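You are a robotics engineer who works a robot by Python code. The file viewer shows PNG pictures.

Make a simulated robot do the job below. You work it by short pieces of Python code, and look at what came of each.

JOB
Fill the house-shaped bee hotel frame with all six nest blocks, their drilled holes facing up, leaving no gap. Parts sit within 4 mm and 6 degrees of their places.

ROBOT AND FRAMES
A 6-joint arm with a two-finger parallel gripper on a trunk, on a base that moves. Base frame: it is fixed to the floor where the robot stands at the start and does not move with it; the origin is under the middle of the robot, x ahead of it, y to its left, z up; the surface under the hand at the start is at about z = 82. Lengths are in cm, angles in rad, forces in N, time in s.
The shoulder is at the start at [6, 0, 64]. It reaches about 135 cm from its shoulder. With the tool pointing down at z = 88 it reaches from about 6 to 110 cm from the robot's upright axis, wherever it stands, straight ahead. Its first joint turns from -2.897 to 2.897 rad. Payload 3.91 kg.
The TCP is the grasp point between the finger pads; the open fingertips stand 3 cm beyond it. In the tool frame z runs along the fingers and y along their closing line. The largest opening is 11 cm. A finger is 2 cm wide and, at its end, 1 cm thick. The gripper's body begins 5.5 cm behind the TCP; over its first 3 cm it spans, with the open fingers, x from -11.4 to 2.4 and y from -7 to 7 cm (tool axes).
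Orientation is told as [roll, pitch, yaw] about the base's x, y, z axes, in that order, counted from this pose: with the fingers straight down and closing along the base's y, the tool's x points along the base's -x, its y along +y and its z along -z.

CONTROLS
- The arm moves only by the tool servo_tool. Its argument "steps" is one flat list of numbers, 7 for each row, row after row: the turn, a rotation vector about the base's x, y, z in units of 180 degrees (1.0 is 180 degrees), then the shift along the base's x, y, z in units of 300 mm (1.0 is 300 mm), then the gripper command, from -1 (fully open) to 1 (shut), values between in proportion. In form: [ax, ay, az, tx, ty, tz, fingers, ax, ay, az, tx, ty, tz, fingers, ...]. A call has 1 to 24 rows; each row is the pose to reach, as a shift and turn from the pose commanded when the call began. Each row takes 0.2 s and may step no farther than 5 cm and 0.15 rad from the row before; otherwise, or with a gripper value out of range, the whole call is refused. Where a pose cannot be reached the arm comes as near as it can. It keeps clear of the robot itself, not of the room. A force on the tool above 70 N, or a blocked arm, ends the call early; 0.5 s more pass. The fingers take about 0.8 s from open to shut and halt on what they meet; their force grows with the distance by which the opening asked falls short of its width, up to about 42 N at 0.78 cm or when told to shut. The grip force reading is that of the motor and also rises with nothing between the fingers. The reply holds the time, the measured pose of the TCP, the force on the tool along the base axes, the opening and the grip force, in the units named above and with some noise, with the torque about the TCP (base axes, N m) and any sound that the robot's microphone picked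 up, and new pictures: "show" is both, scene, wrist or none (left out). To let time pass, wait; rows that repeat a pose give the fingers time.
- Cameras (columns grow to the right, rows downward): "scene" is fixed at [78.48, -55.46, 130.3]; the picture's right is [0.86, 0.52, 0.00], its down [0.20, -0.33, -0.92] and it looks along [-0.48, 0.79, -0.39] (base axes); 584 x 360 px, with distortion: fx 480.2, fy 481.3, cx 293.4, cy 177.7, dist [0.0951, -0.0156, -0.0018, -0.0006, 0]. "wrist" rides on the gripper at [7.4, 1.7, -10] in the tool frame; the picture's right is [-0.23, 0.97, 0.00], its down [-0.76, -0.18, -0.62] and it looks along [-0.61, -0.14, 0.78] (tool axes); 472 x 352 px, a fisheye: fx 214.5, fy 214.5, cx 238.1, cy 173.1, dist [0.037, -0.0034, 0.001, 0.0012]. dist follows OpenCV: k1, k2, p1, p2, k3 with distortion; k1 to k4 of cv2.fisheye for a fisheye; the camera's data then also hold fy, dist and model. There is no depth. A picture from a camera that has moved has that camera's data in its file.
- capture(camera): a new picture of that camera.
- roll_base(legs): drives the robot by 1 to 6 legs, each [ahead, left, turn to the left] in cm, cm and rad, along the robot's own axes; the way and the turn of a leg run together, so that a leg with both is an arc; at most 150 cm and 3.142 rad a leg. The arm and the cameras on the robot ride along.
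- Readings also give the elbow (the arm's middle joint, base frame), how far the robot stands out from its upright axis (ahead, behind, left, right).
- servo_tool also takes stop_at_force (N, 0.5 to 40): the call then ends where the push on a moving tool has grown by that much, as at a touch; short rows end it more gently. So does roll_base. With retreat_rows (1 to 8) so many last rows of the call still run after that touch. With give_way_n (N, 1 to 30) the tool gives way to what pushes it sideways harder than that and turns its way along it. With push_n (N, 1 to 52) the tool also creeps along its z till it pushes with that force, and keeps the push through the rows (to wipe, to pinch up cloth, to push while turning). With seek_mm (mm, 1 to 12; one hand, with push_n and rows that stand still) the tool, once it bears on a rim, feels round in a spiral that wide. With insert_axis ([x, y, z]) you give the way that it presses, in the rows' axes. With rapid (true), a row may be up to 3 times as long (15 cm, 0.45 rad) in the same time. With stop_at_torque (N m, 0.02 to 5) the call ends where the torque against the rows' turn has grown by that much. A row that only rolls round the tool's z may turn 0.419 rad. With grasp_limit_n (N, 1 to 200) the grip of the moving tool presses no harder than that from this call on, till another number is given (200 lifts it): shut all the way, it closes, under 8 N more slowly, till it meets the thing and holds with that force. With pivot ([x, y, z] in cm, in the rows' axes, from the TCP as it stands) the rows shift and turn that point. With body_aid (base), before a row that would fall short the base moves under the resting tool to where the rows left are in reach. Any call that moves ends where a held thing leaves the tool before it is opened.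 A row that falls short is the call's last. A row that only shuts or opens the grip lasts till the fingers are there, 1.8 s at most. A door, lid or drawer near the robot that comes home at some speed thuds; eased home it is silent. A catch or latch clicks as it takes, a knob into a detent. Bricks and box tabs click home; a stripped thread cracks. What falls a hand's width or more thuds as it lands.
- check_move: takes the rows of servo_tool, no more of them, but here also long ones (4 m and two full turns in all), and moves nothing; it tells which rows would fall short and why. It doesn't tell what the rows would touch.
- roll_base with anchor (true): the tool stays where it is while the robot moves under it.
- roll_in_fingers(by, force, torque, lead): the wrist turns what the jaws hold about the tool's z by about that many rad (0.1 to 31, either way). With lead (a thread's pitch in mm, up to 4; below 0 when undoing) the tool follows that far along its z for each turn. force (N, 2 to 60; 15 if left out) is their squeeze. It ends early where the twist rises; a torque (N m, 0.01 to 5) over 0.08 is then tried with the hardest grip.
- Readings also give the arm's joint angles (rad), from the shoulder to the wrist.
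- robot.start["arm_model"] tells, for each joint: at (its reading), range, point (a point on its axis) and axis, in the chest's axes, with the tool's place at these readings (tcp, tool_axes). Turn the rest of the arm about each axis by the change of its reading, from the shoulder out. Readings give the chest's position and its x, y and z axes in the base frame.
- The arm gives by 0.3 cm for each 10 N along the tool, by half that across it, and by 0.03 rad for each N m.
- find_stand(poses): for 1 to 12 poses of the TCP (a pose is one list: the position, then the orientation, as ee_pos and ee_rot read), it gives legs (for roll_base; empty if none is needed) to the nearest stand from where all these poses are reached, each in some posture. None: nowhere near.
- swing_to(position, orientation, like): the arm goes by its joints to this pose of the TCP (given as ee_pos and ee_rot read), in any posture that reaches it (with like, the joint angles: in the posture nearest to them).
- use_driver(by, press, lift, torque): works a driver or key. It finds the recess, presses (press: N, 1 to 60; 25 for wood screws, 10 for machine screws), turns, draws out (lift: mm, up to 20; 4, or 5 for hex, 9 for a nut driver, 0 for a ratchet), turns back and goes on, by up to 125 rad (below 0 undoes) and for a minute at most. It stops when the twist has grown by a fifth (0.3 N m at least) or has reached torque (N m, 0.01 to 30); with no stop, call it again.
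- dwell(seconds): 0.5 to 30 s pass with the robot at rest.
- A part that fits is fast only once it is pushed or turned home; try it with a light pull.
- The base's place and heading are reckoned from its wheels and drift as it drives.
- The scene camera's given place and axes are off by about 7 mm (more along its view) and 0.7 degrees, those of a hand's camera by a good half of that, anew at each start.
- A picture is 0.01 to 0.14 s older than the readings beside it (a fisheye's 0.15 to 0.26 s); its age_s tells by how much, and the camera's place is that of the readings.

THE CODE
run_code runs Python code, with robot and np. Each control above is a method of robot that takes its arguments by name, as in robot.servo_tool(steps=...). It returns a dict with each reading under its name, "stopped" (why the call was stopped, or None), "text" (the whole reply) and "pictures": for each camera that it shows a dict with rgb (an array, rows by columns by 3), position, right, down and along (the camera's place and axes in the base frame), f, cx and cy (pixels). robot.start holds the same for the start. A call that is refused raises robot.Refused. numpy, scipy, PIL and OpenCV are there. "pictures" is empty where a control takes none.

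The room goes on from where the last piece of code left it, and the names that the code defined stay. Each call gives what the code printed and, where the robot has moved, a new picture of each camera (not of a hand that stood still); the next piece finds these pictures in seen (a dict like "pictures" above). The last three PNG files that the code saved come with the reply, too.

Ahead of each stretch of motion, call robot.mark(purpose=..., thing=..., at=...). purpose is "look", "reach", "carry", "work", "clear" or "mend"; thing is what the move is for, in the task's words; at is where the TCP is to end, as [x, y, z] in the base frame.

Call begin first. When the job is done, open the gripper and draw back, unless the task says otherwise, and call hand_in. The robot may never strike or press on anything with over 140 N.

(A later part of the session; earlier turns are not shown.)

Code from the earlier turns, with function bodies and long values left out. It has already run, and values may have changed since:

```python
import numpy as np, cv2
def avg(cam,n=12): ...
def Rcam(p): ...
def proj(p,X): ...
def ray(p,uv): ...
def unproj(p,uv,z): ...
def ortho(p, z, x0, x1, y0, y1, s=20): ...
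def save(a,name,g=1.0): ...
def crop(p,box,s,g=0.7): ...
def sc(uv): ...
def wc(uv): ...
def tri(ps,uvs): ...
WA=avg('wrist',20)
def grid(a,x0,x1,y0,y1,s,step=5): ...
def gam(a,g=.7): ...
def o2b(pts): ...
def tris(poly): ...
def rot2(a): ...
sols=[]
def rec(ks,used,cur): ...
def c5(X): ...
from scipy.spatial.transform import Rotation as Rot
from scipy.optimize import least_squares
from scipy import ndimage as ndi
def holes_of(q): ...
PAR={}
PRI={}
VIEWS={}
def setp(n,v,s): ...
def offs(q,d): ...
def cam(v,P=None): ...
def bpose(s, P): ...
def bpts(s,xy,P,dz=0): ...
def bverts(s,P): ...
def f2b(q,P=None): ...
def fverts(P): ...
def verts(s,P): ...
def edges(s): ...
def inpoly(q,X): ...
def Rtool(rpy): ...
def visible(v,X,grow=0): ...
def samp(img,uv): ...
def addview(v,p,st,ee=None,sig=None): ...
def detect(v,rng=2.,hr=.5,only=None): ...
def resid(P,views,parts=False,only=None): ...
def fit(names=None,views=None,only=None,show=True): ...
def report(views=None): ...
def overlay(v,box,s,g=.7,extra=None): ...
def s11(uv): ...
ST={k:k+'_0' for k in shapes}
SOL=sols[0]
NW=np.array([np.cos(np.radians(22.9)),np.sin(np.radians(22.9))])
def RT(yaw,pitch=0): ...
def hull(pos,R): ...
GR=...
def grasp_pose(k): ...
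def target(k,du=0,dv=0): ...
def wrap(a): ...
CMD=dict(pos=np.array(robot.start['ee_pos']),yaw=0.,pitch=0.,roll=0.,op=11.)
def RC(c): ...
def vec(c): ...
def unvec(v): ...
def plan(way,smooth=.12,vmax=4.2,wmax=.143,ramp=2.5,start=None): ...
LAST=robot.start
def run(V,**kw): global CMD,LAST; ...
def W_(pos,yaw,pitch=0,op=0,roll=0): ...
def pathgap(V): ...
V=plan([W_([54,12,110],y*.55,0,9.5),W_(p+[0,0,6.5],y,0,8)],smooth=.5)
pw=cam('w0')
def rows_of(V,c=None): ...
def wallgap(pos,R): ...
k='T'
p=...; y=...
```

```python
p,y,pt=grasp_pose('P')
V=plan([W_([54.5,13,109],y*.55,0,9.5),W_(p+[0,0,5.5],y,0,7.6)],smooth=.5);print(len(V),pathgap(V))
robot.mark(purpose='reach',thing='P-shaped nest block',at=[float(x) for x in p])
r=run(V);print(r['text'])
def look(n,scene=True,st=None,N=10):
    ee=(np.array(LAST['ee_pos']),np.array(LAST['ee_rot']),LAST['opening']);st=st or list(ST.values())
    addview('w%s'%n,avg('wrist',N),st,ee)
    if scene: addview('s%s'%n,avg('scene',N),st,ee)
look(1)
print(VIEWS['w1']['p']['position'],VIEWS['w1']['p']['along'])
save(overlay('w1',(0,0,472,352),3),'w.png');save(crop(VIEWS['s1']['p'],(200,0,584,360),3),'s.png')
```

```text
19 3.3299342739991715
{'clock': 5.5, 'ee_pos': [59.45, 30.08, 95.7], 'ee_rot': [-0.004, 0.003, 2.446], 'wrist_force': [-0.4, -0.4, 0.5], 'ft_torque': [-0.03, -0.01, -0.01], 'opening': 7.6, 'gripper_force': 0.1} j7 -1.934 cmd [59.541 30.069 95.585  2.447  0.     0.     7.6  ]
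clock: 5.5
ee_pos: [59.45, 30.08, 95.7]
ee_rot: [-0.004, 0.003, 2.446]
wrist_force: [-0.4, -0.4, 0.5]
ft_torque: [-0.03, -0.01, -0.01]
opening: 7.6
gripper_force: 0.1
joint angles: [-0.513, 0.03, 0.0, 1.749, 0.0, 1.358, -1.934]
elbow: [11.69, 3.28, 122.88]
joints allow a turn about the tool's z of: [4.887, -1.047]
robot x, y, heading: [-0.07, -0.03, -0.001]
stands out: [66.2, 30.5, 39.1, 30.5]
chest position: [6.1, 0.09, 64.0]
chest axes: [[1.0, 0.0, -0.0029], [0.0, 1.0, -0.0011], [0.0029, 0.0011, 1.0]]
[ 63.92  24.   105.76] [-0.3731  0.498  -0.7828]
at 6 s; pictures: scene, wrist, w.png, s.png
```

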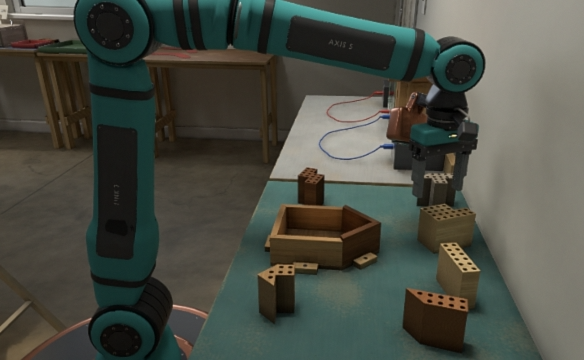

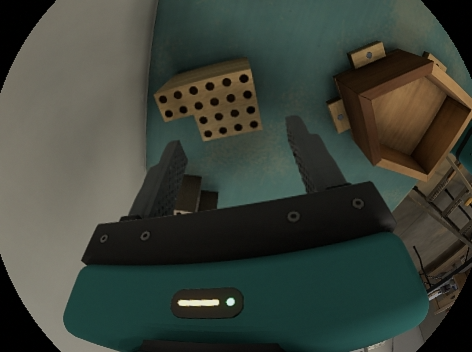

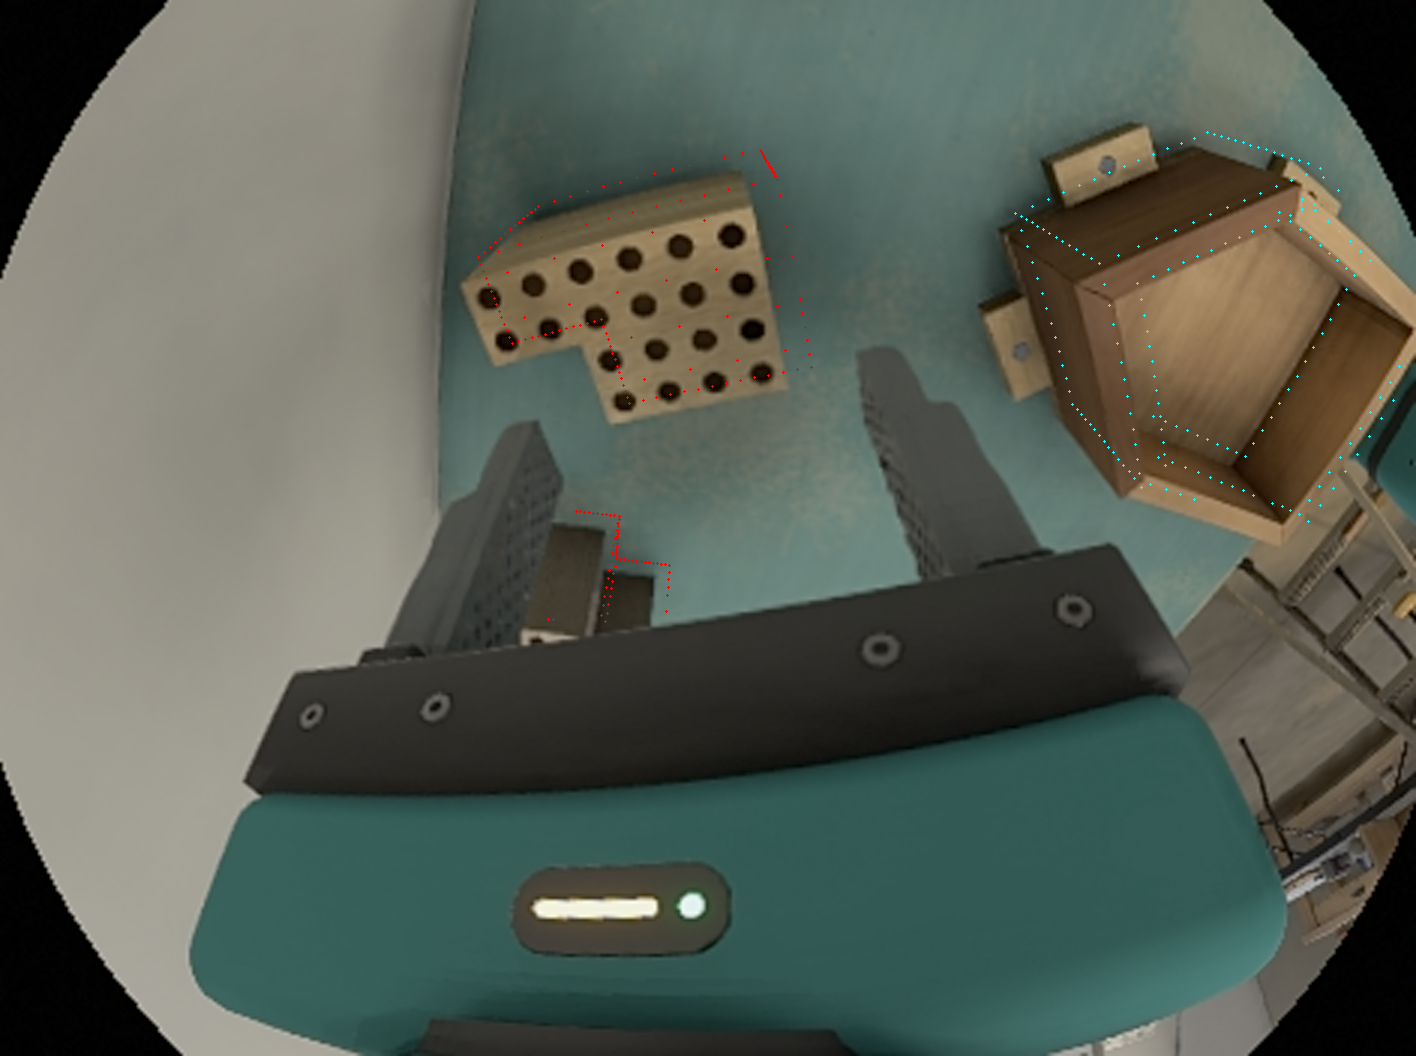

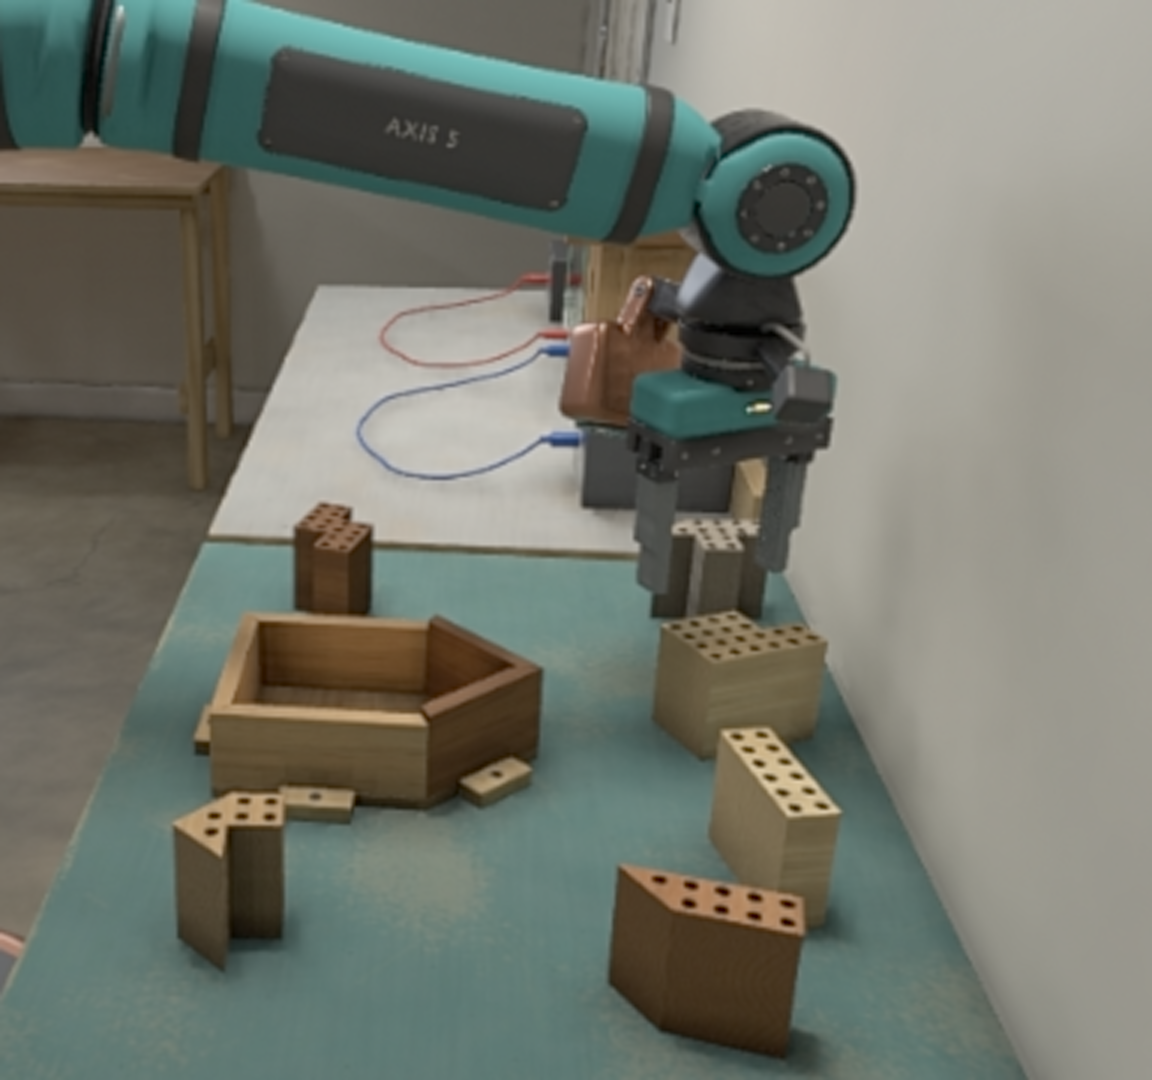

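```python
def seed(v,X,uv):
    def f(d):
        P=dict(PAR);P['v_'+v]=d;return np.r_[(proj(cam(v,P),X)-uv).ravel(),d[:3]/.03,d[3:]/1.]
    r=least_squares(f,np.zeros(6));PAR['v_'+v]=r.x;print(r.x.round(3),np.abs(r.fun).max().round(2))
c=PAR['c'][0];F=fverts(PAR)
X=np.vstack([bpts('P_0',np.array([(.25,.25),(2.75,.25),(.25,1.75),(1.75,1.75)])*c,PAR),F[[13,18,5]]])
seed('w1',X,(np.array([(731,236),(489,298),(762,373),(624,401),(1111,300),(1076,282),(1283,543)])+.5)/3-.5)
for rng in(2.5,1.5):
    detect('w1',rng);
    if rng>2: PAR_v=PAR['v_w1'].copy();PRI['v_w1']=(np.zeros(6),np.array([.05]*3+[2]*3));fit(['v_w1'],['w1'],show=2)
PRI['v_w1']=(np.zeros(6),np.array([.0007]*3+[.02]*3));detect('s1',1.5)
fit(show=False)
for v in VIEWS: detect(v,1.5)
fit(show=2);report()
save(overlay('w1',(130,20,472,230),4),'w.png')
```

```text
[ 0.004  0.     0.006  0.611 -0.493 -0.478] 0.97
v_w1 [ 0.001  0.002  0.002  0.61  -0.554 -0.439] +- [0.001 0.001 0.    0.014 0.021 0.015]
sc [ 0.003  0.01   0.012 -0.033 -0.16   0.525] +- [0.001 0.004 0.002 0.346 0.271 0.227]
wc [-0.009  0.01  -0.001  0.274 -0.127 -0.119] +- [0.001 0.003 0.004 0.056 0.189 0.233]
zt [81.683] +- [0.294]
h [6.998] +- [0.021]
c [2.801] +- [0.008]
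g [0.037] +- [0.004]
m [0.058] +- [0.011]
tw [1.167] +- [0.01]
zr [87.595] +- [0.291]
zo [88.169] +- [0.291]
zf [82.642] +- [0.293]
bar_0 [68.507 11.196  0.65 ] +- [0.048 0.078 0.005]
P_0 [60.958 25.745  0.875] +- [0.071 0.059 0.005]
S_0 [28.247 29.146  0.125] +- [0.111 0.148 0.006]
trap_0 [62.969  0.361  0.212] +- [0.071 0.057 0.006]
hook_0 [43.448 -7.339  0.503] +- [0.114 0.072 0.007]
T_0 [53.371 41.391  0.503] +- [0.141 0.083 0.006]
fr [32.803 18.871 -1.166] +- [0.07  0.106 0.005]
v_w0 [-0.     0.    -0.     0.     0.001 -0.001] +- [0.001 0.001 0.001 0.02  0.02  0.02 ]
v_w1 [-0.     0.    -0.     0.001 -0.001  0.001] +- [0.001 0.001 0.001 0.02  0.02  0.02 ]
s0 Hbar_0:24/0.05 HP_0:40/0.06 HS_0:32/0.11 Htrap_0:18/0.03 Hhook_0:12/0.10 HT_0:26/0.10 Ebar_0:71/0.11 EP_0:73/0.16 ES_0:55/0.21 Etrap_0:76/0.11 Ehook_0:97/0.22 ET_0:63/0.14 Efr:183/0.09
w0 Hbar_0:24/0.02 HP_0:40/0.04 Htrap_0:18/0.08 Ebar_0:48/0.05 EP_0:60/0.08 Etrap_0:41/0.14 ET_0:6/0.07 Efr:20/0.17
w1 HP_0:40/0.05 EP_0:97/0.09 ET_0:34/0.19 Efr:182/0.08
s1 Hbar_0:24/0.05 HP_0:40/0.07 HS_0:32/0.11 Htrap_0:18/0.04 Hhook_0:12/0.11 HT_0:18/0.11 Ebar_0:70/0.10 EP_0:64/0.16 ES_0:55/0.20 Etrap_0:78/0.10 Ehook_0:105/0.22 ET_0:45/0.12 Efr:184/0.10
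at 6 s; pictures: w.png
```

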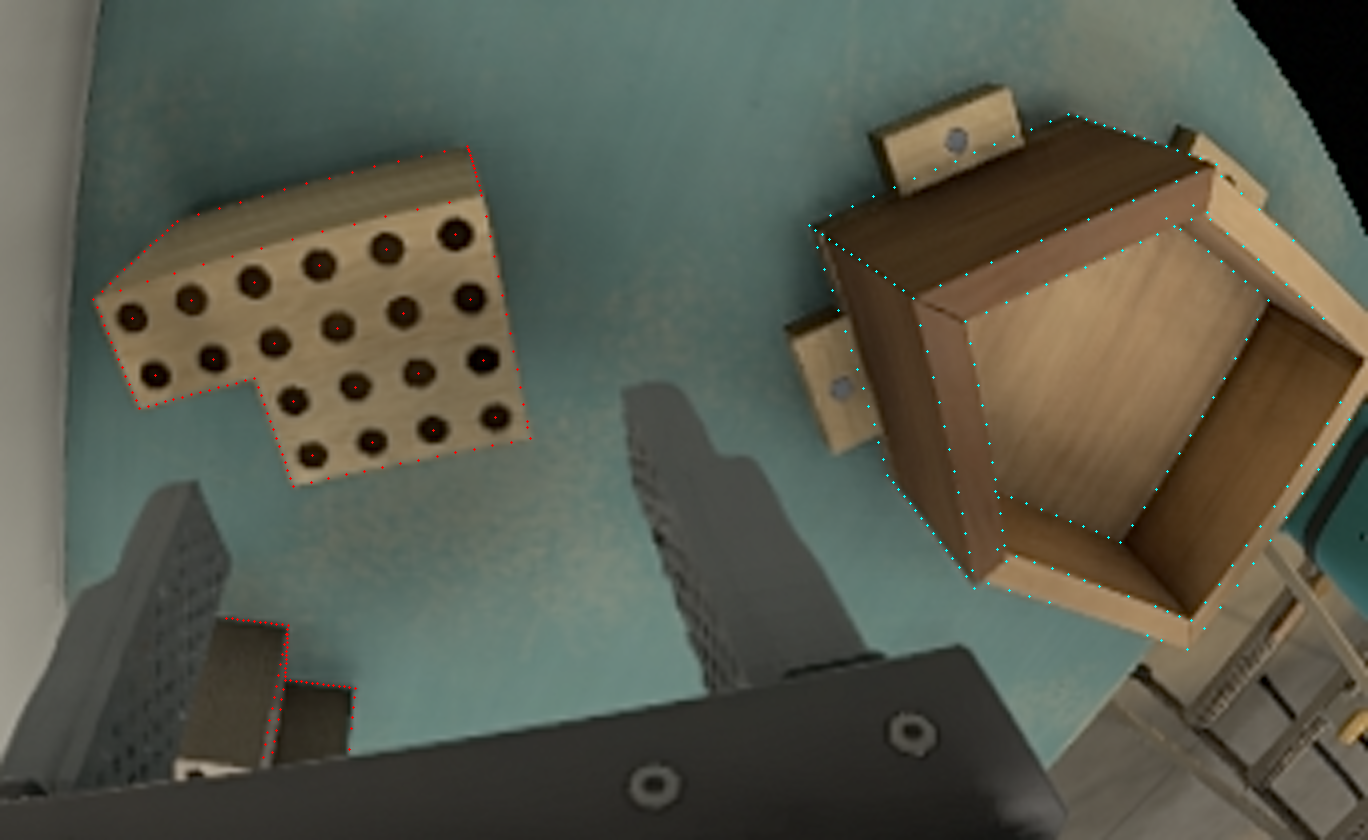

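```python
def fingerpts(v):
    pos,rpy,op=VIEWS[v]['ee'];L=[]
    for sg in(-1,1):
        for x in(-1,1):
            L+=[(x,sg*op/2,z) for z in np.arange(3,-1,-.5)]+[(x,sg*(op/2+t),3) for t in(.25,.5,.75,1)]
        L+=[(x,sg*op/2,3) for x in(-.5,0,.5)]
    return pos+np.array(L)@Rtool(rpy).T
def fo(v,box,s):
    p=cam(v);a=np.ascontiguousarray(crop(p,box,s,.5).astype(np.uint8))
    for u in np.round((proj(p,fingerpts(v))+.5-box[:2])*s-.5).astype(int): cv2.circle(a,tuple(u.tolist()),2,(255,0,0),-1)
    return a
save(np.vstack([fo('w0',(130,105,360,195),6),fo('w1',(130,105,360,195),6)]),'w.png')
save(np.hstack([fo('s0',(340,70,410,145),10),fo('s1',(403,135,473,210),10)]),'s.png')
```

```text
at 6 s; pictures: w.png, s.png
```

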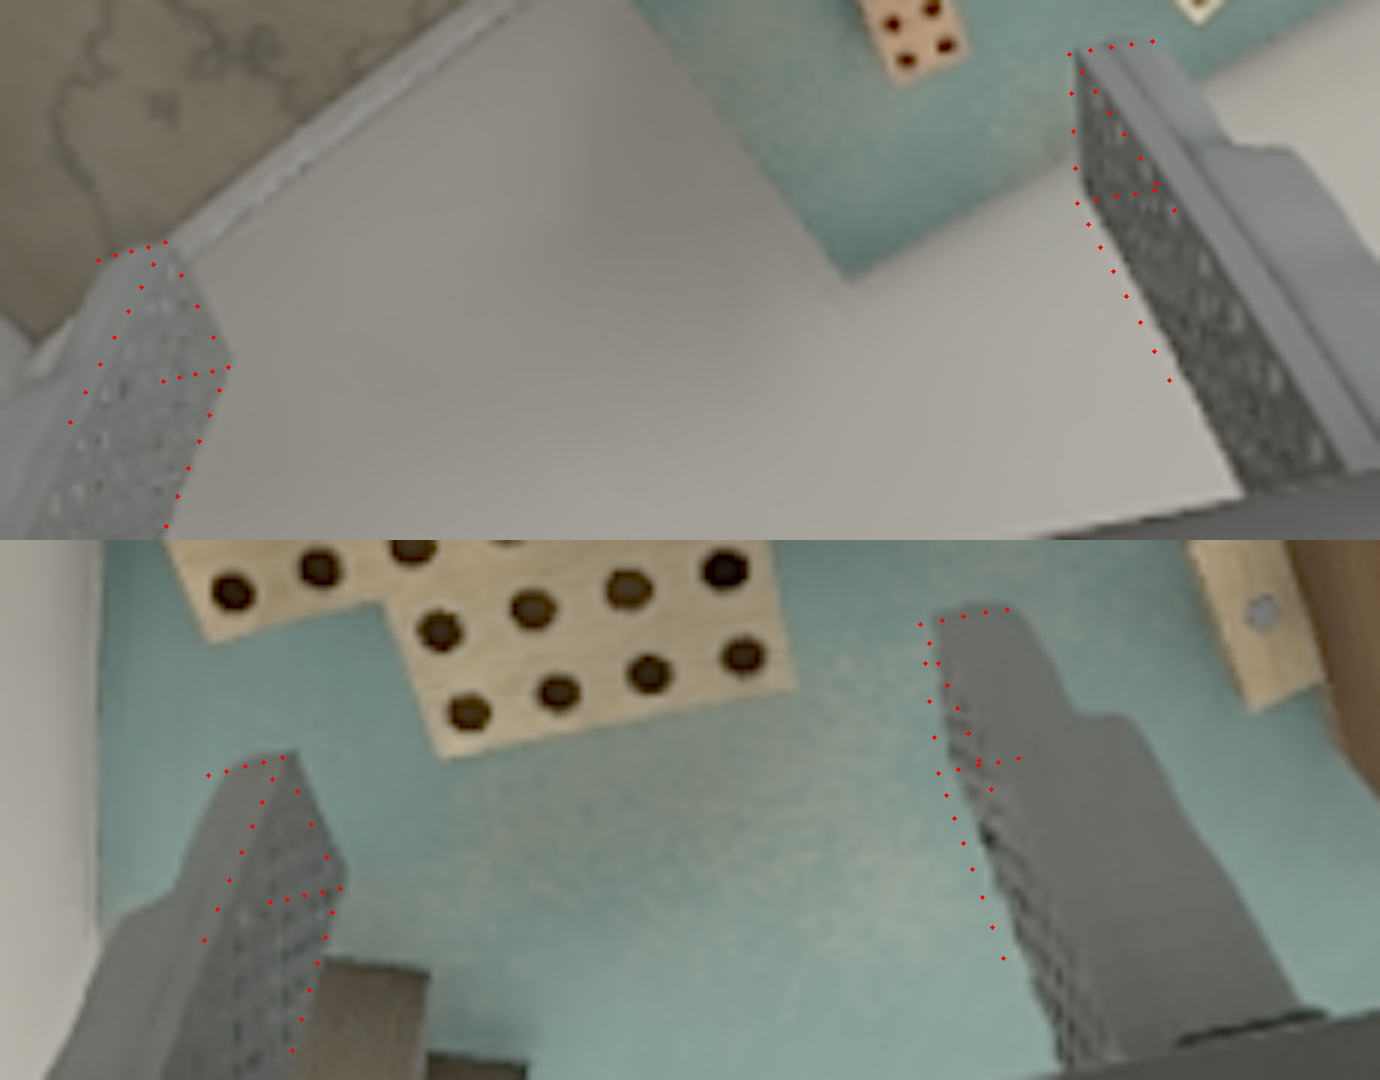

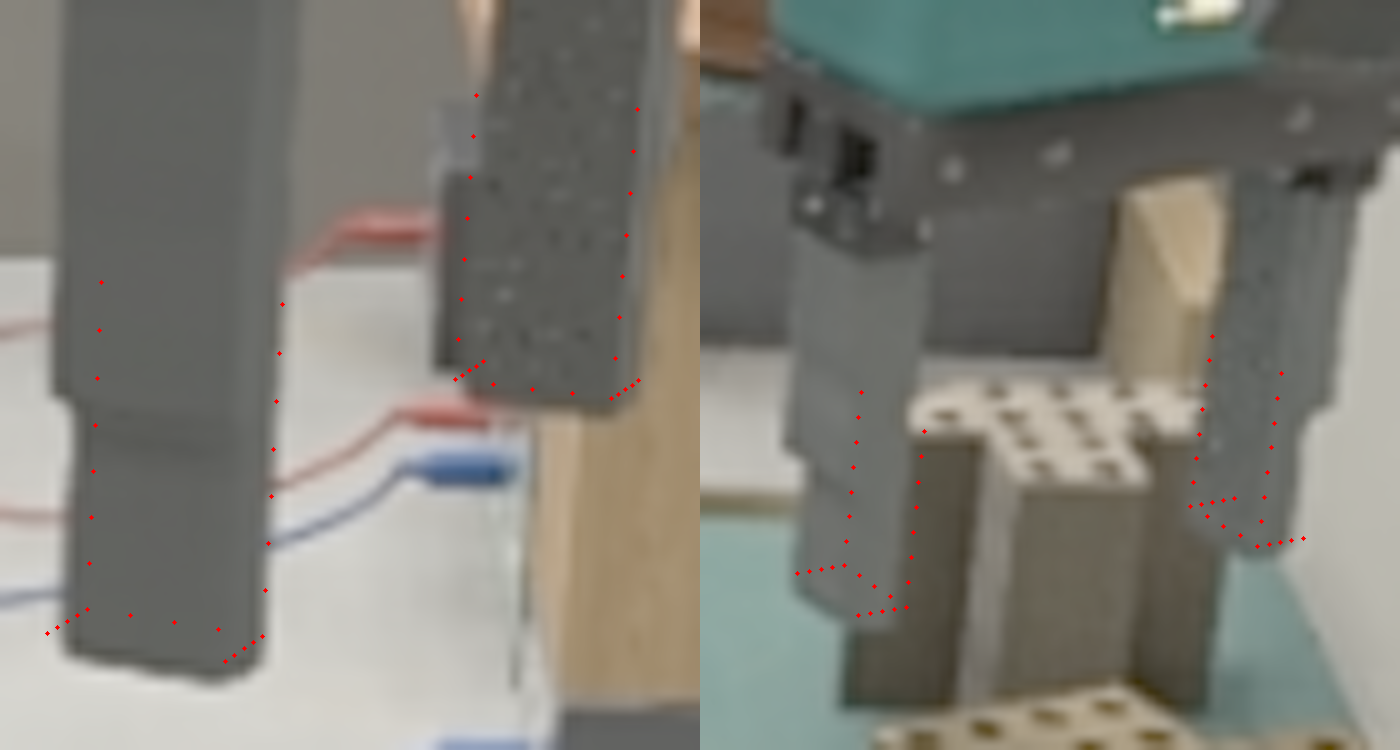

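```python
EX=[]
def addf(v,loc,uv,sig):
    pos,rpy,op=VIEWS[v]['ee'];l=np.array([(x,s*(op/2+t),3.) for x,s,t in loc]);EX.append((v,pos+l@Rtool(rpy).T,np.array(uv),sig))
w6=lambda uv:(np.array(uv,float)+.5)/6-.5+[130,105]
loc=[(.95,-1,0),(-.95,-1,0),(.95,1,0),(-.95,1,0)]
addf('w0',loc,w6([(168,240),(233,360),(1078,48),(1083,190)]),.8);addf('w1',loc,w6([(297,210),(347,332),(933,73),(950,220)]),.8)
addf('s0',[(-.9,1,0),(.9,1,0),(-.9,-1,.8),(.9,-1,.8)],(np.array([(612,413),(468,395),(222,686),(66,657)])+.5)/10-.5+[340,70],.7)
_res=resid
def resid(P,views,parts=False,only=None):
    r=_res(P,views,parts,only)
    if parts or only: return r
    return np.concatenate([r]+[((proj(cam(v,P),X)-uv)/s).ravel() for v,X,uv,s in EX if v in views])
fit(show=2)
for v,X,uv,s in EX: print(v,(proj(cam(v),X)-uv).round(1).tolist())
print(grasp_pose('P'))
```

```text
sc [ 0.003  0.011  0.013 -0.164 -0.361  0.302] +- [0.001 0.001 0.001 0.105 0.059 0.162]
wc [-0.008  0.01   0.001  0.208  0.011 -0.267] +- [0.001 0.001 0.001 0.041 0.033 0.059]
zt [81.822] +- [0.094]
h [7.015] +- [0.02]
c [2.807] +- [0.007]
g [0.037] +- [0.004]
m [0.059] +- [0.011]
tw [1.169] +- [0.01]
zr [87.759] +- [0.079]
zo [88.33] +- [0.078]
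zf [82.794] +- [0.091]
bar_0 [68.537 11.198  0.648] +- [0.035 0.033 0.003]
P_0 [60.994 25.797  0.874] +- [0.029 0.041 0.002]
S_0 [28.201 29.263  0.124] +- [0.083 0.082 0.004]
trap_0 [62.968  0.347  0.211] +- [0.038 0.029 0.003]
hook_0 [43.378 -7.336  0.501] +- [0.058 0.058 0.005]
T_0 [53.411 41.488  0.501] +- [0.056 0.068 0.004]
fr [32.758 18.938 -1.168] +- [0.062 0.05  0.002]
v_w0 [ 0.     0.     0.     0.005 -0.    -0.004] +- [0.001 0.001 0.001 0.019 0.019 0.02 ]
v_w1 [-0.    -0.    -0.    -0.004  0.     0.003] +- [0.001 0.001 0.001 0.019 0.019 0.02 ]
w0 [[1.2, -0.4], [0.1, -0.8], [-1.6, 0.3], [-1.2, 0.1]]
w1 [[-0.8, 0.3], [-0.1, 0.6], [-1.6, 1.0], [-1.6, -0.1]]
s0 [[-1.0, 0.2], [-0.6, 0.3], [0.4, -1.1], [0.1, -0.7]]
(array([59.48223424, 30.72518177, 90.23767407]), np.float64(2.444330928919697), 0)
at 6 s; pictures: none, as the robot has not moved
```

```python
def meas():
    r=LAST['ee_rot'];return np.r_[LAST['ee_pos'],CMD['yaw']+wrap(r[2]-CMD['yaw']),r[1],r[0],CMD['op']]
def bias(): return meas()-vec(CMD)
def descend(k,op):
    p,y,pt=grasp_pose(k);b=bias();g=W_(p,y,pt,op)-b;m=g.copy();m[2]+=min(3.,(vec(CMD)[2]-g[2])*.6)
    r=run(plan([m,g],smooth=.15,vmax=1.6,ramp=2));print('error',(meas()-W_(p,y,pt,op)).round(3));return r
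def grip(op=0):
    v=vec(CMD);v[6]=op;return run([v])
descend('P',7.6)
look(2,N=6)
for v in('w2','s2'): detect(v,2)
fit(show=False);report(['w2','s2']);print(PAR['v_w2'],(meas()[:4]-np.r_[grasp_pose('P')[0],grasp_pose('P')[1]]).round(3))
save(overlay('w2',(100,20,472,230),4),'w.png');save(fo('s2',(403,160,483,260),9),'s.png')
```

```text
{'clock': 7.0, 'ee_pos': [59.46, 30.63, 90.19], 'ee_rot': [0.007, -0.001, 2.447], 'wrist_force': [0.0, 0.5, -0.1], 'ft_torque': [0.02, -0.01, 0.01], 'opening': 7.6, 'gripper_force': 0.1} j7 -1.925 cmd [59.574 30.714 90.122  2.446 -0.003  0.004  7.6  ]
error [-0.022 -0.095 -0.048  0.003 -0.001  0.007  0.   ]
w2 HP_0:40/0.08 EP_0:98/0.10 ET_0:3/0.02 Efr:67/0.27
s2 Hbar_0:24/0.05 HP_0:38/0.08 HS_0:32/0.12 Htrap_0:18/0.04 Hhook_0:12/0.10 Ebar_0:70/0.10 EP_0:58/0.19 ES_0:54/0.21 Etrap_0:85/0.11 Ehook_0:104/0.20 ET_0:5/0.07 Efr:177/0.11
[ 0.00002105 -0.00004914  0.00035782 -0.01872158  0.02412721 -0.08921639] [ 0.019 -0.293  0.283 -0.   ]
at 7 s; pictures: scene, wrist, w.png, s.png
```

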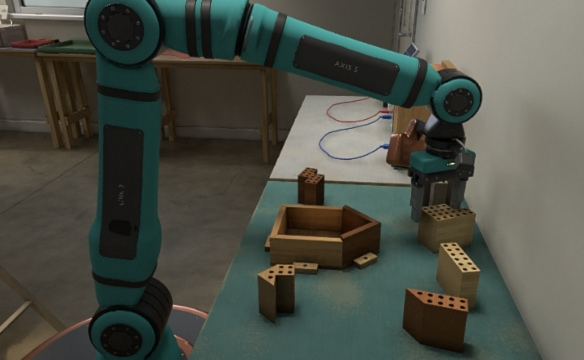

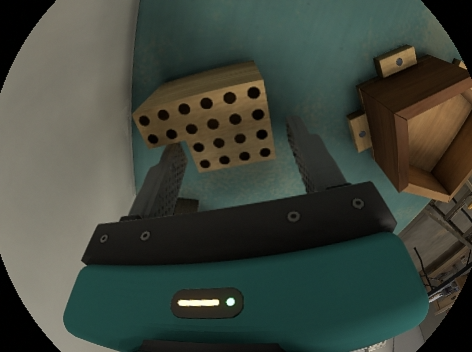

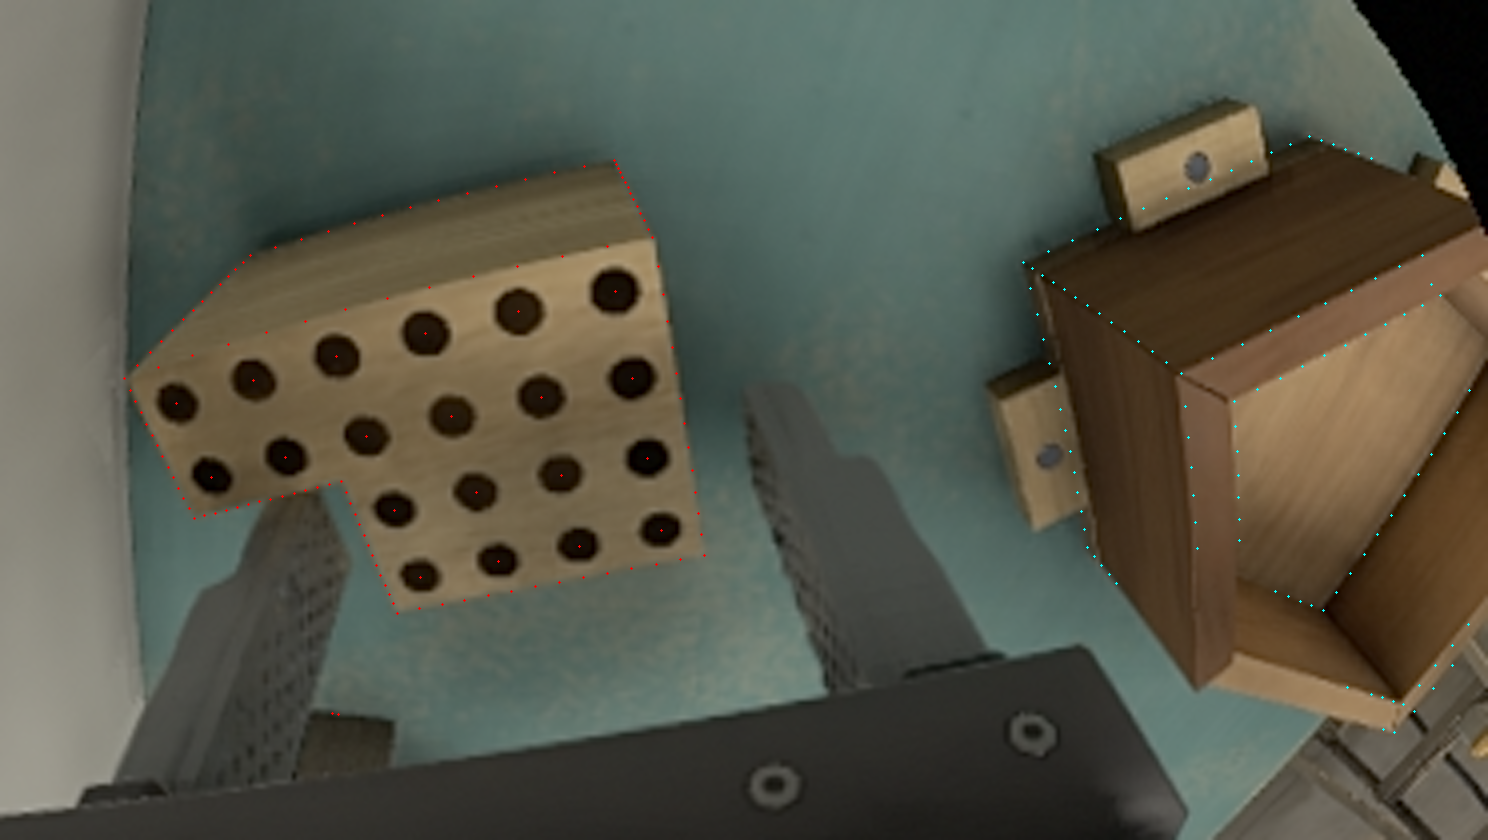

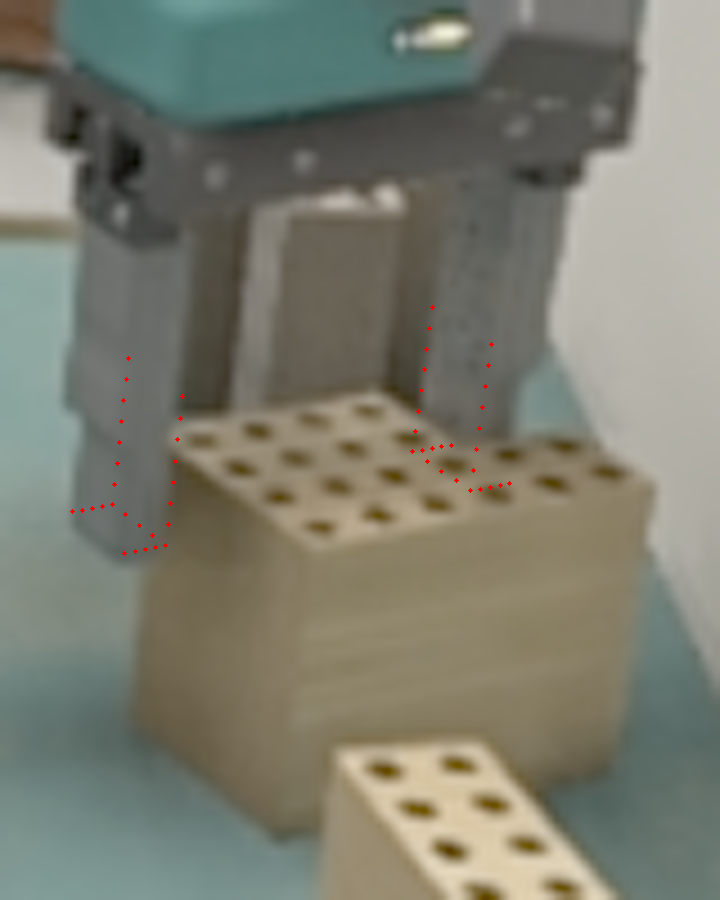

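```python
for v in('w0','w1','w2'): 
    p=VIEWS[v]['p'];pos,rpy,op=VIEWS[v]['ee'];print(v,p['position'],p['age_s'],((p['position']-pos)@Rtool(rpy)).round(3),(Rcam(p)@Rtool(rpy)).round(4).tolist())
q=avg('wrist',6);print(q['position'],q['along'],VIEWS['w2']['p']['along'],q['age_s'])
addview('w2b',q,ST.values(),VIEWS['w2']['ee']);PAR['v_w2b']=PAR['v_w2'].copy();detect('w2b',2)
print((VIEWS['w2b']['H']['P_0'][1]-VIEWS['w2']['H']['P_0'][1]).mean(0))
addview('wx',dict(LAST['pictures']['wrist']) if 'wrist' in LAST['pictures'] else seen['wrist'],ST.values(),VIEWS['w2']['ee']);PAR['v_wx']=PAR['v_w2'].copy();detect('wx',2)
print((VIEWS['wx']['H']['P_0'][1]-VIEWS['w2']['H']['P_0'][1]).mean(0))
def drop(v): VIEWS.pop(v);PAR.pop('v_'+v,None);PRI.pop('v_'+v,None)
drop('wx');drop('w2b')
for n in PAR: print(n,PAR[n].round(3))
for v in('w0','w1','w2'): PRI['v_'+v]=(np.zeros(6),np.array([.003]*3+[.1]*3))
for v in VIEWS: detect(v,1.5)
fit(show=2);report()
```

```text
w0 [ 51.89  -2.3  128.06] 0.19 [  7.35    1.73  -10.125] [[-0.2273, 0.9738, -0.0002], [-0.7607, -0.1777, -0.6243], [-0.608, -0.1418, 0.7812]]
w1 [ 63.92  24.   105.76] 0.199 [  7.358   1.763 -10.045] [[-0.226, 0.9741, -0.0012], [-0.7612, -0.1773, -0.6238], [-0.6079, -0.1401, 0.7816]]
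w2 [ 63.99  24.77 100.25] 0.215 [  7.221   1.673 -10.056] [[-0.227, 0.9739, 0.0002], [-0.7628, -0.1777, -0.6217], [-0.6055, -0.1413, 0.7832]]
[ 63.99  24.77 100.25] [-0.3789  0.4924 -0.7836] [-0.3789  0.4924 -0.7836] 0.215
[-0.00064759 -0.0001166 ]
[0.00150772 0.00092088]
sc [ 0.002  0.008  0.012 -0.109 -0.233 -0.445]
wc [-0.008  0.011 -0.002  0.104  0.048 -0.26 ]
zt [81.419]
h [7.088]
c [2.835]
g [0.035]
m [0.059]
tw [1.181]
zr [87.448]
zo [88.017]
zf [82.427]
bar_0 [68.648 11.244  0.652]
P_0 [60.981 25.95   0.876]
S_0 [27.84  29.345  0.127]
trap_0 [63.054  0.273  0.213]
hook_0 [43.258 -7.548  0.502]
T_0 [53.272 41.777  0.505]
fr [32.485 18.897 -1.164]
v_w0 [-0.     0.001  0.     0.002  0.005 -0.014]
v_w1 [-0.    -0.    -0.001  0.017 -0.029  0.102]
v_w2 [ 0.    -0.     0.    -0.019  0.024 -0.089]
sc [ 0.003  0.01   0.012 -0.148 -0.26  -0.023] +- [0.001 0.002 0.001 0.111 0.066 0.198]
wc [-0.009  0.01   0.     0.134  0.038 -0.293] +- [0.002 0.002 0.002 0.066 0.063 0.082]
zt [81.591] +- [0.103]
h [7.055] +- [0.021]
c [2.822] +- [0.008]
g [0.036] +- [0.003]
m [0.059] +- [0.01]
tw [1.178] +- [0.008]
zr [87.555] +- [0.089]
zo [88.128] +- [0.087]
zf [82.563] +- [0.101]
bar_0 [68.588 11.258  0.649] +- [0.039 0.038 0.003]
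P_0 [60.981 25.927  0.874] +- [0.035 0.045 0.002]
S_0 [28.01  29.384  0.125] +- [0.105 0.083 0.003]
trap_0 [63.     0.346  0.211] +- [0.044 0.043 0.003]
hook_0 [43.309 -7.398  0.501] +- [0.063 0.081 0.005]
T_0 [53.343 41.7    0.502] +- [0.068 0.075 0.005]
fr [32.6   19.013 -1.167] +- [0.082 0.062 0.002]
v_w0 [ 0.001  0.002 -0.     0.034 -0.022  0.004] +- [0.002 0.002 0.002 0.071 0.067 0.079]
v_w1 [-0.    -0.    -0.     0.002 -0.026  0.16 ] +- [0.002 0.002 0.002 0.061 0.061 0.063]
v_w2 [-0.002  0.001  0.    -0.025  0.051 -0.176] +- [0.002 0.002 0.002 0.061 0.061 0.066]
s0 Hbar_0:24/0.05 HP_0:40/0.06 HS_0:32/0.11 Htrap_0:18/0.03 Hhook_0:12/0.09 HT_0:26/0.09 Ebar_0:70/0.10 EP_0:74/0.15 ES_0:54/0.22 Etrap_0:77/0.10 Ehook_0:97/0.23 ET_0:65/0.15 Efr:181/0.10
w0 Hbar_0:24/0.02 HP_0:40/0.05 Htrap_0:18/0.09 Ebar_0:47/0.05 EP_0:60/0.09 Etrap_0:41/0.12 ET_0:7/0.10 Efr:19/0.19
w1 HP_0:40/0.04 EP_0:97/0.10 ET_0:27/0.18 Efr:177/0.09
s1 Hbar_0:24/0.05 HP_0:40/0.07 HS_0:32/0.11 Htrap_0:18/0.04 Hhook_0:12/0.11 HT_0:18/0.10 Ebar_0:70/0.09 EP_0:65/0.16 ES_0:54/0.21 Etrap_0:78/0.09 Ehook_0:104/0.20 ET_0:45/0.13 Efr:182/0.10
w2 HP_0:40/0.05 EP_0:110/0.06 ET_0:2/0.07 Efr:90/0.11
s2 Hbar_0:24/0.05 HP_0:38/0.08 HS_0:32/0.11 Htrap_0:18/0.04 Hhook_0:12/0.11 Ebar_0:70/0.10 EP_0:54/0.16 ES_0:54/0.21 Etrap_0:78/0.10 Ehook_0:103/0.19 ET_0:7/0.07 Efr:180/0.12
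at 7 s; pictures: none, as the robot has not moved
```

```python
r=robot.dwell(seconds=.5);LAST=r;print(r['text'])
q=avg('wrist',6);print(q['position'],q['along'],q['age_s'])
addview('w2b',q,ST.values(),(np.array(r['ee_pos']),np.array(r['ee_rot']),r['opening']));PAR['v_w2b']=PAR['v_w2'].copy();detect('w2b',2.5)
print((VIEWS['w2b']['H']['P_0'][1]-VIEWS['w2']['H']['P_0'][1]).mean(0))
PRI['v_w2']=(np.zeros(6),np.array([.02]*3+[1]*3));PRI['v_w1']=(np.zeros(6),np.array([.005]*3+[.2]*3));PRI['v_w0']=(np.zeros(6),np.array([.001]*3+[.03]*3));PRI['v_w2b']=PRI['v_w0']
fit(show=2);report(['w2b'])
```

```text
clock: 7.5
ee_pos: [59.45, 30.64, 90.21]
ee_rot: [0.007, -0.001, 2.447]
wrist_force: [0.6, 0.1, 0.5]
mean force: [0.18, -0.12, -0.05]
ft_torque: [0.0, -0.02, -0.02]
opening: 7.6
gripper_force: 0.1
joint angles: [-0.522, 0.054, 0.0, 1.82, -0.002, 1.271, -1.925]
elbow: [12.74, 3.99, 122.81]
robot x, y, heading: [-0.07, -0.03, -0.001]
stands out: [66.3, 30.5, 39.8, 30.5]
chest position: [6.11, 0.09, 64.0]
chest axes: [[1.0, 0.0, -0.0029], [0.0, 1.0, -0.0012], [0.0029, 0.0012, 1.0]]
[ 63.98  24.77 100.27] [-0.3788  0.4927 -0.7835] 0.194
[-1.39643691  1.46267905]
sc [ 0.003  0.01   0.012 -0.14  -0.294  0.099] +- [0.001 0.001 0.001 0.102 0.058 0.142]
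wc [-0.009  0.01   0.     0.2   -0.026 -0.327] +- [0.001 0.001 0.001 0.04  0.036 0.06 ]
zt [81.67] +- [0.081]
h [7.041] +- [0.017]
c [2.817] +- [0.006]
g [0.036] +- [0.002]
m [0.06] +- [0.009]
tw [1.175] +- [0.007]
zr [87.623] +- [0.071]
zo [88.193] +- [0.07]
zf [82.642] +- [0.079]
bar_0 [68.572 11.255  0.649] +- [0.033 0.033 0.002]
P_0 [60.985 25.902  0.873] +- [0.029 0.038 0.002]
S_0 [28.073 29.366  0.125] +- [0.074 0.074 0.003]
trap_0 [62.99   0.364  0.21 ] +- [0.038 0.031 0.003]
hook_0 [43.335 -7.359  0.501] +- [0.054 0.057 0.004]
T_0 [53.366 41.651  0.502] +- [0.055 0.06  0.004]
fr [32.651 19.006 -1.166] +- [0.057 0.051 0.002]
v_w0 [ 0.     0.     0.     0.008  0.005 -0.002] +- [0.001 0.001 0.001 0.028 0.027 0.029]
v_w1 [ 0.    -0.001 -0.    -0.052  0.042  0.158] +- [0.002 0.001 0.001 0.032 0.036 0.032]
v_w2 [-0.002 -0.     0.    -0.074  0.122 -0.191] +- [0.002 0.001 0.001 0.031 0.035 0.032]
v_w2b [-0.    -0.    -0.    -0.005 -0.006 -0.003] +- [0.001 0.001 0.001 0.028 0.027 0.029]
w2b HP_0:40/0.05 EP_0:91/0.10 ET_0:6/0.13 Efr:99/0.13
at 7 s; pictures: scene, wrist
```

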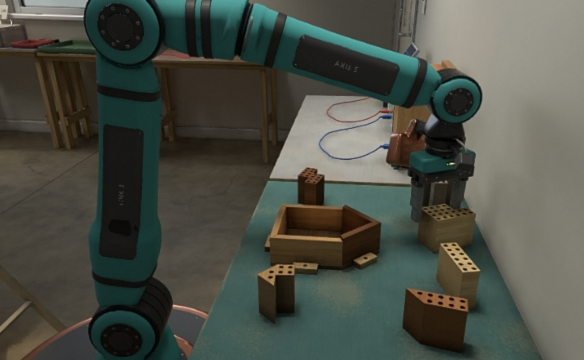

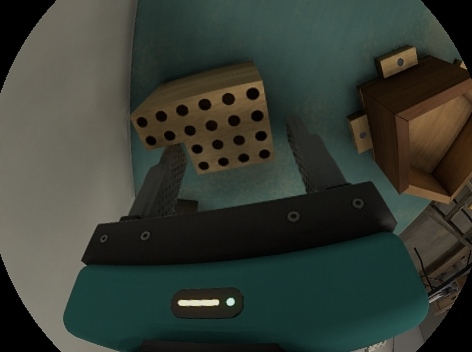

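```python
MT=np.array([7.35,1.73,-10.08]);MR=Rcam(VIEWS['w0']['p'])@Rtool(VIEWS['w0']['ee'][1])
def toolc(v,off=True):
    # tool pose that goes with the (fitted) camera pose of a view
    V=VIEWS[v];d=PAR['v_'+v]*off;R=Rot.from_rotvec(d[:3]).as_matrix().T@V['R0'];pos=V['p']['position']+d[3:]@V['R0'];Rt=R.T@MR
    return pos-Rt@MT,Rt
def rpy_of(Rt): return Rot.from_matrix(Rt@np.diag([-1.,1,-1])).as_euler('xyz')
def look(n,scene=True,st=None,N=10,wait=True):
    global LAST
    if wait: LAST=robot.dwell(seconds=.5)
    ee=(np.array(LAST['ee_pos']),np.array(LAST['ee_rot']),LAST['opening']);st=st or list(ST.values())
    addview('w%s'%n,avg('wrist',N),st,ee,sig=np.array([.002]*3+[.07]*3))
    if scene: addview('s%s'%n,avg('scene',N),st,ee)
tp,tR=toolc('w2b');p,y,pt=grasp_pose('P');e=(p-tp)@tR;print(tp,rpy_of(tR),'block off in tool axes',e.round(3))
v=vec(CMD);v[:3]+=tR[:,1]*e[1];v[5]-=.004;v[6]=5.9;v2=v.copy();v2[6]=0
r=run([v,v2]);print(r['text'])
```

```text
[59.41803365 30.73668335 90.16333298] [0.00665374 0.00186585 2.44727764] block off in tool axes [-0.032 -0.118  0.051]
{'clock': 8.5, 'ee_pos': [59.55, 30.79, 90.27], 'ee_rot': [0.0, -0.003, 2.449], 'wrist_force': [0.4, 0.6, 1.1], 'ft_torque': [-0.07, -0.04, 0.0], 'opening': 5.44, 'gripper_force': 41.5} j7 -1.927 cmd [59.649 30.806 90.122  2.446 -0.003  0.     0.   ]
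clock: 8.5
ee_pos: [59.55, 30.79, 90.27]
ee_rot: [0.0, -0.003, 2.449]
wrist_force: [0.4, 0.6, 1.1]
ft_torque: [-0.07, -0.04, 0.0]
opening: 5.44
gripper_force: 41.5
joint angles: [-0.522, 0.054, 0.0, 1.82, 0.002, 1.265, -1.927]
elbow: [13.0, 3.88, 122.86]
joints allow a turn about the tool's z of: [4.887, -1.047]
robot x, y, heading: [-0.07, -0.03, -0.001]
stands out: [66.4, 30.5, 39.9, 30.5]
chest position: [6.11, 0.09, 64.0]
chest axes: [[1.0, 0.0, -0.0029], [0.0, 1.0, -0.0011], [0.0029, 0.0011, 1.0]]
at 9 s; pictures: scene, wrist
```

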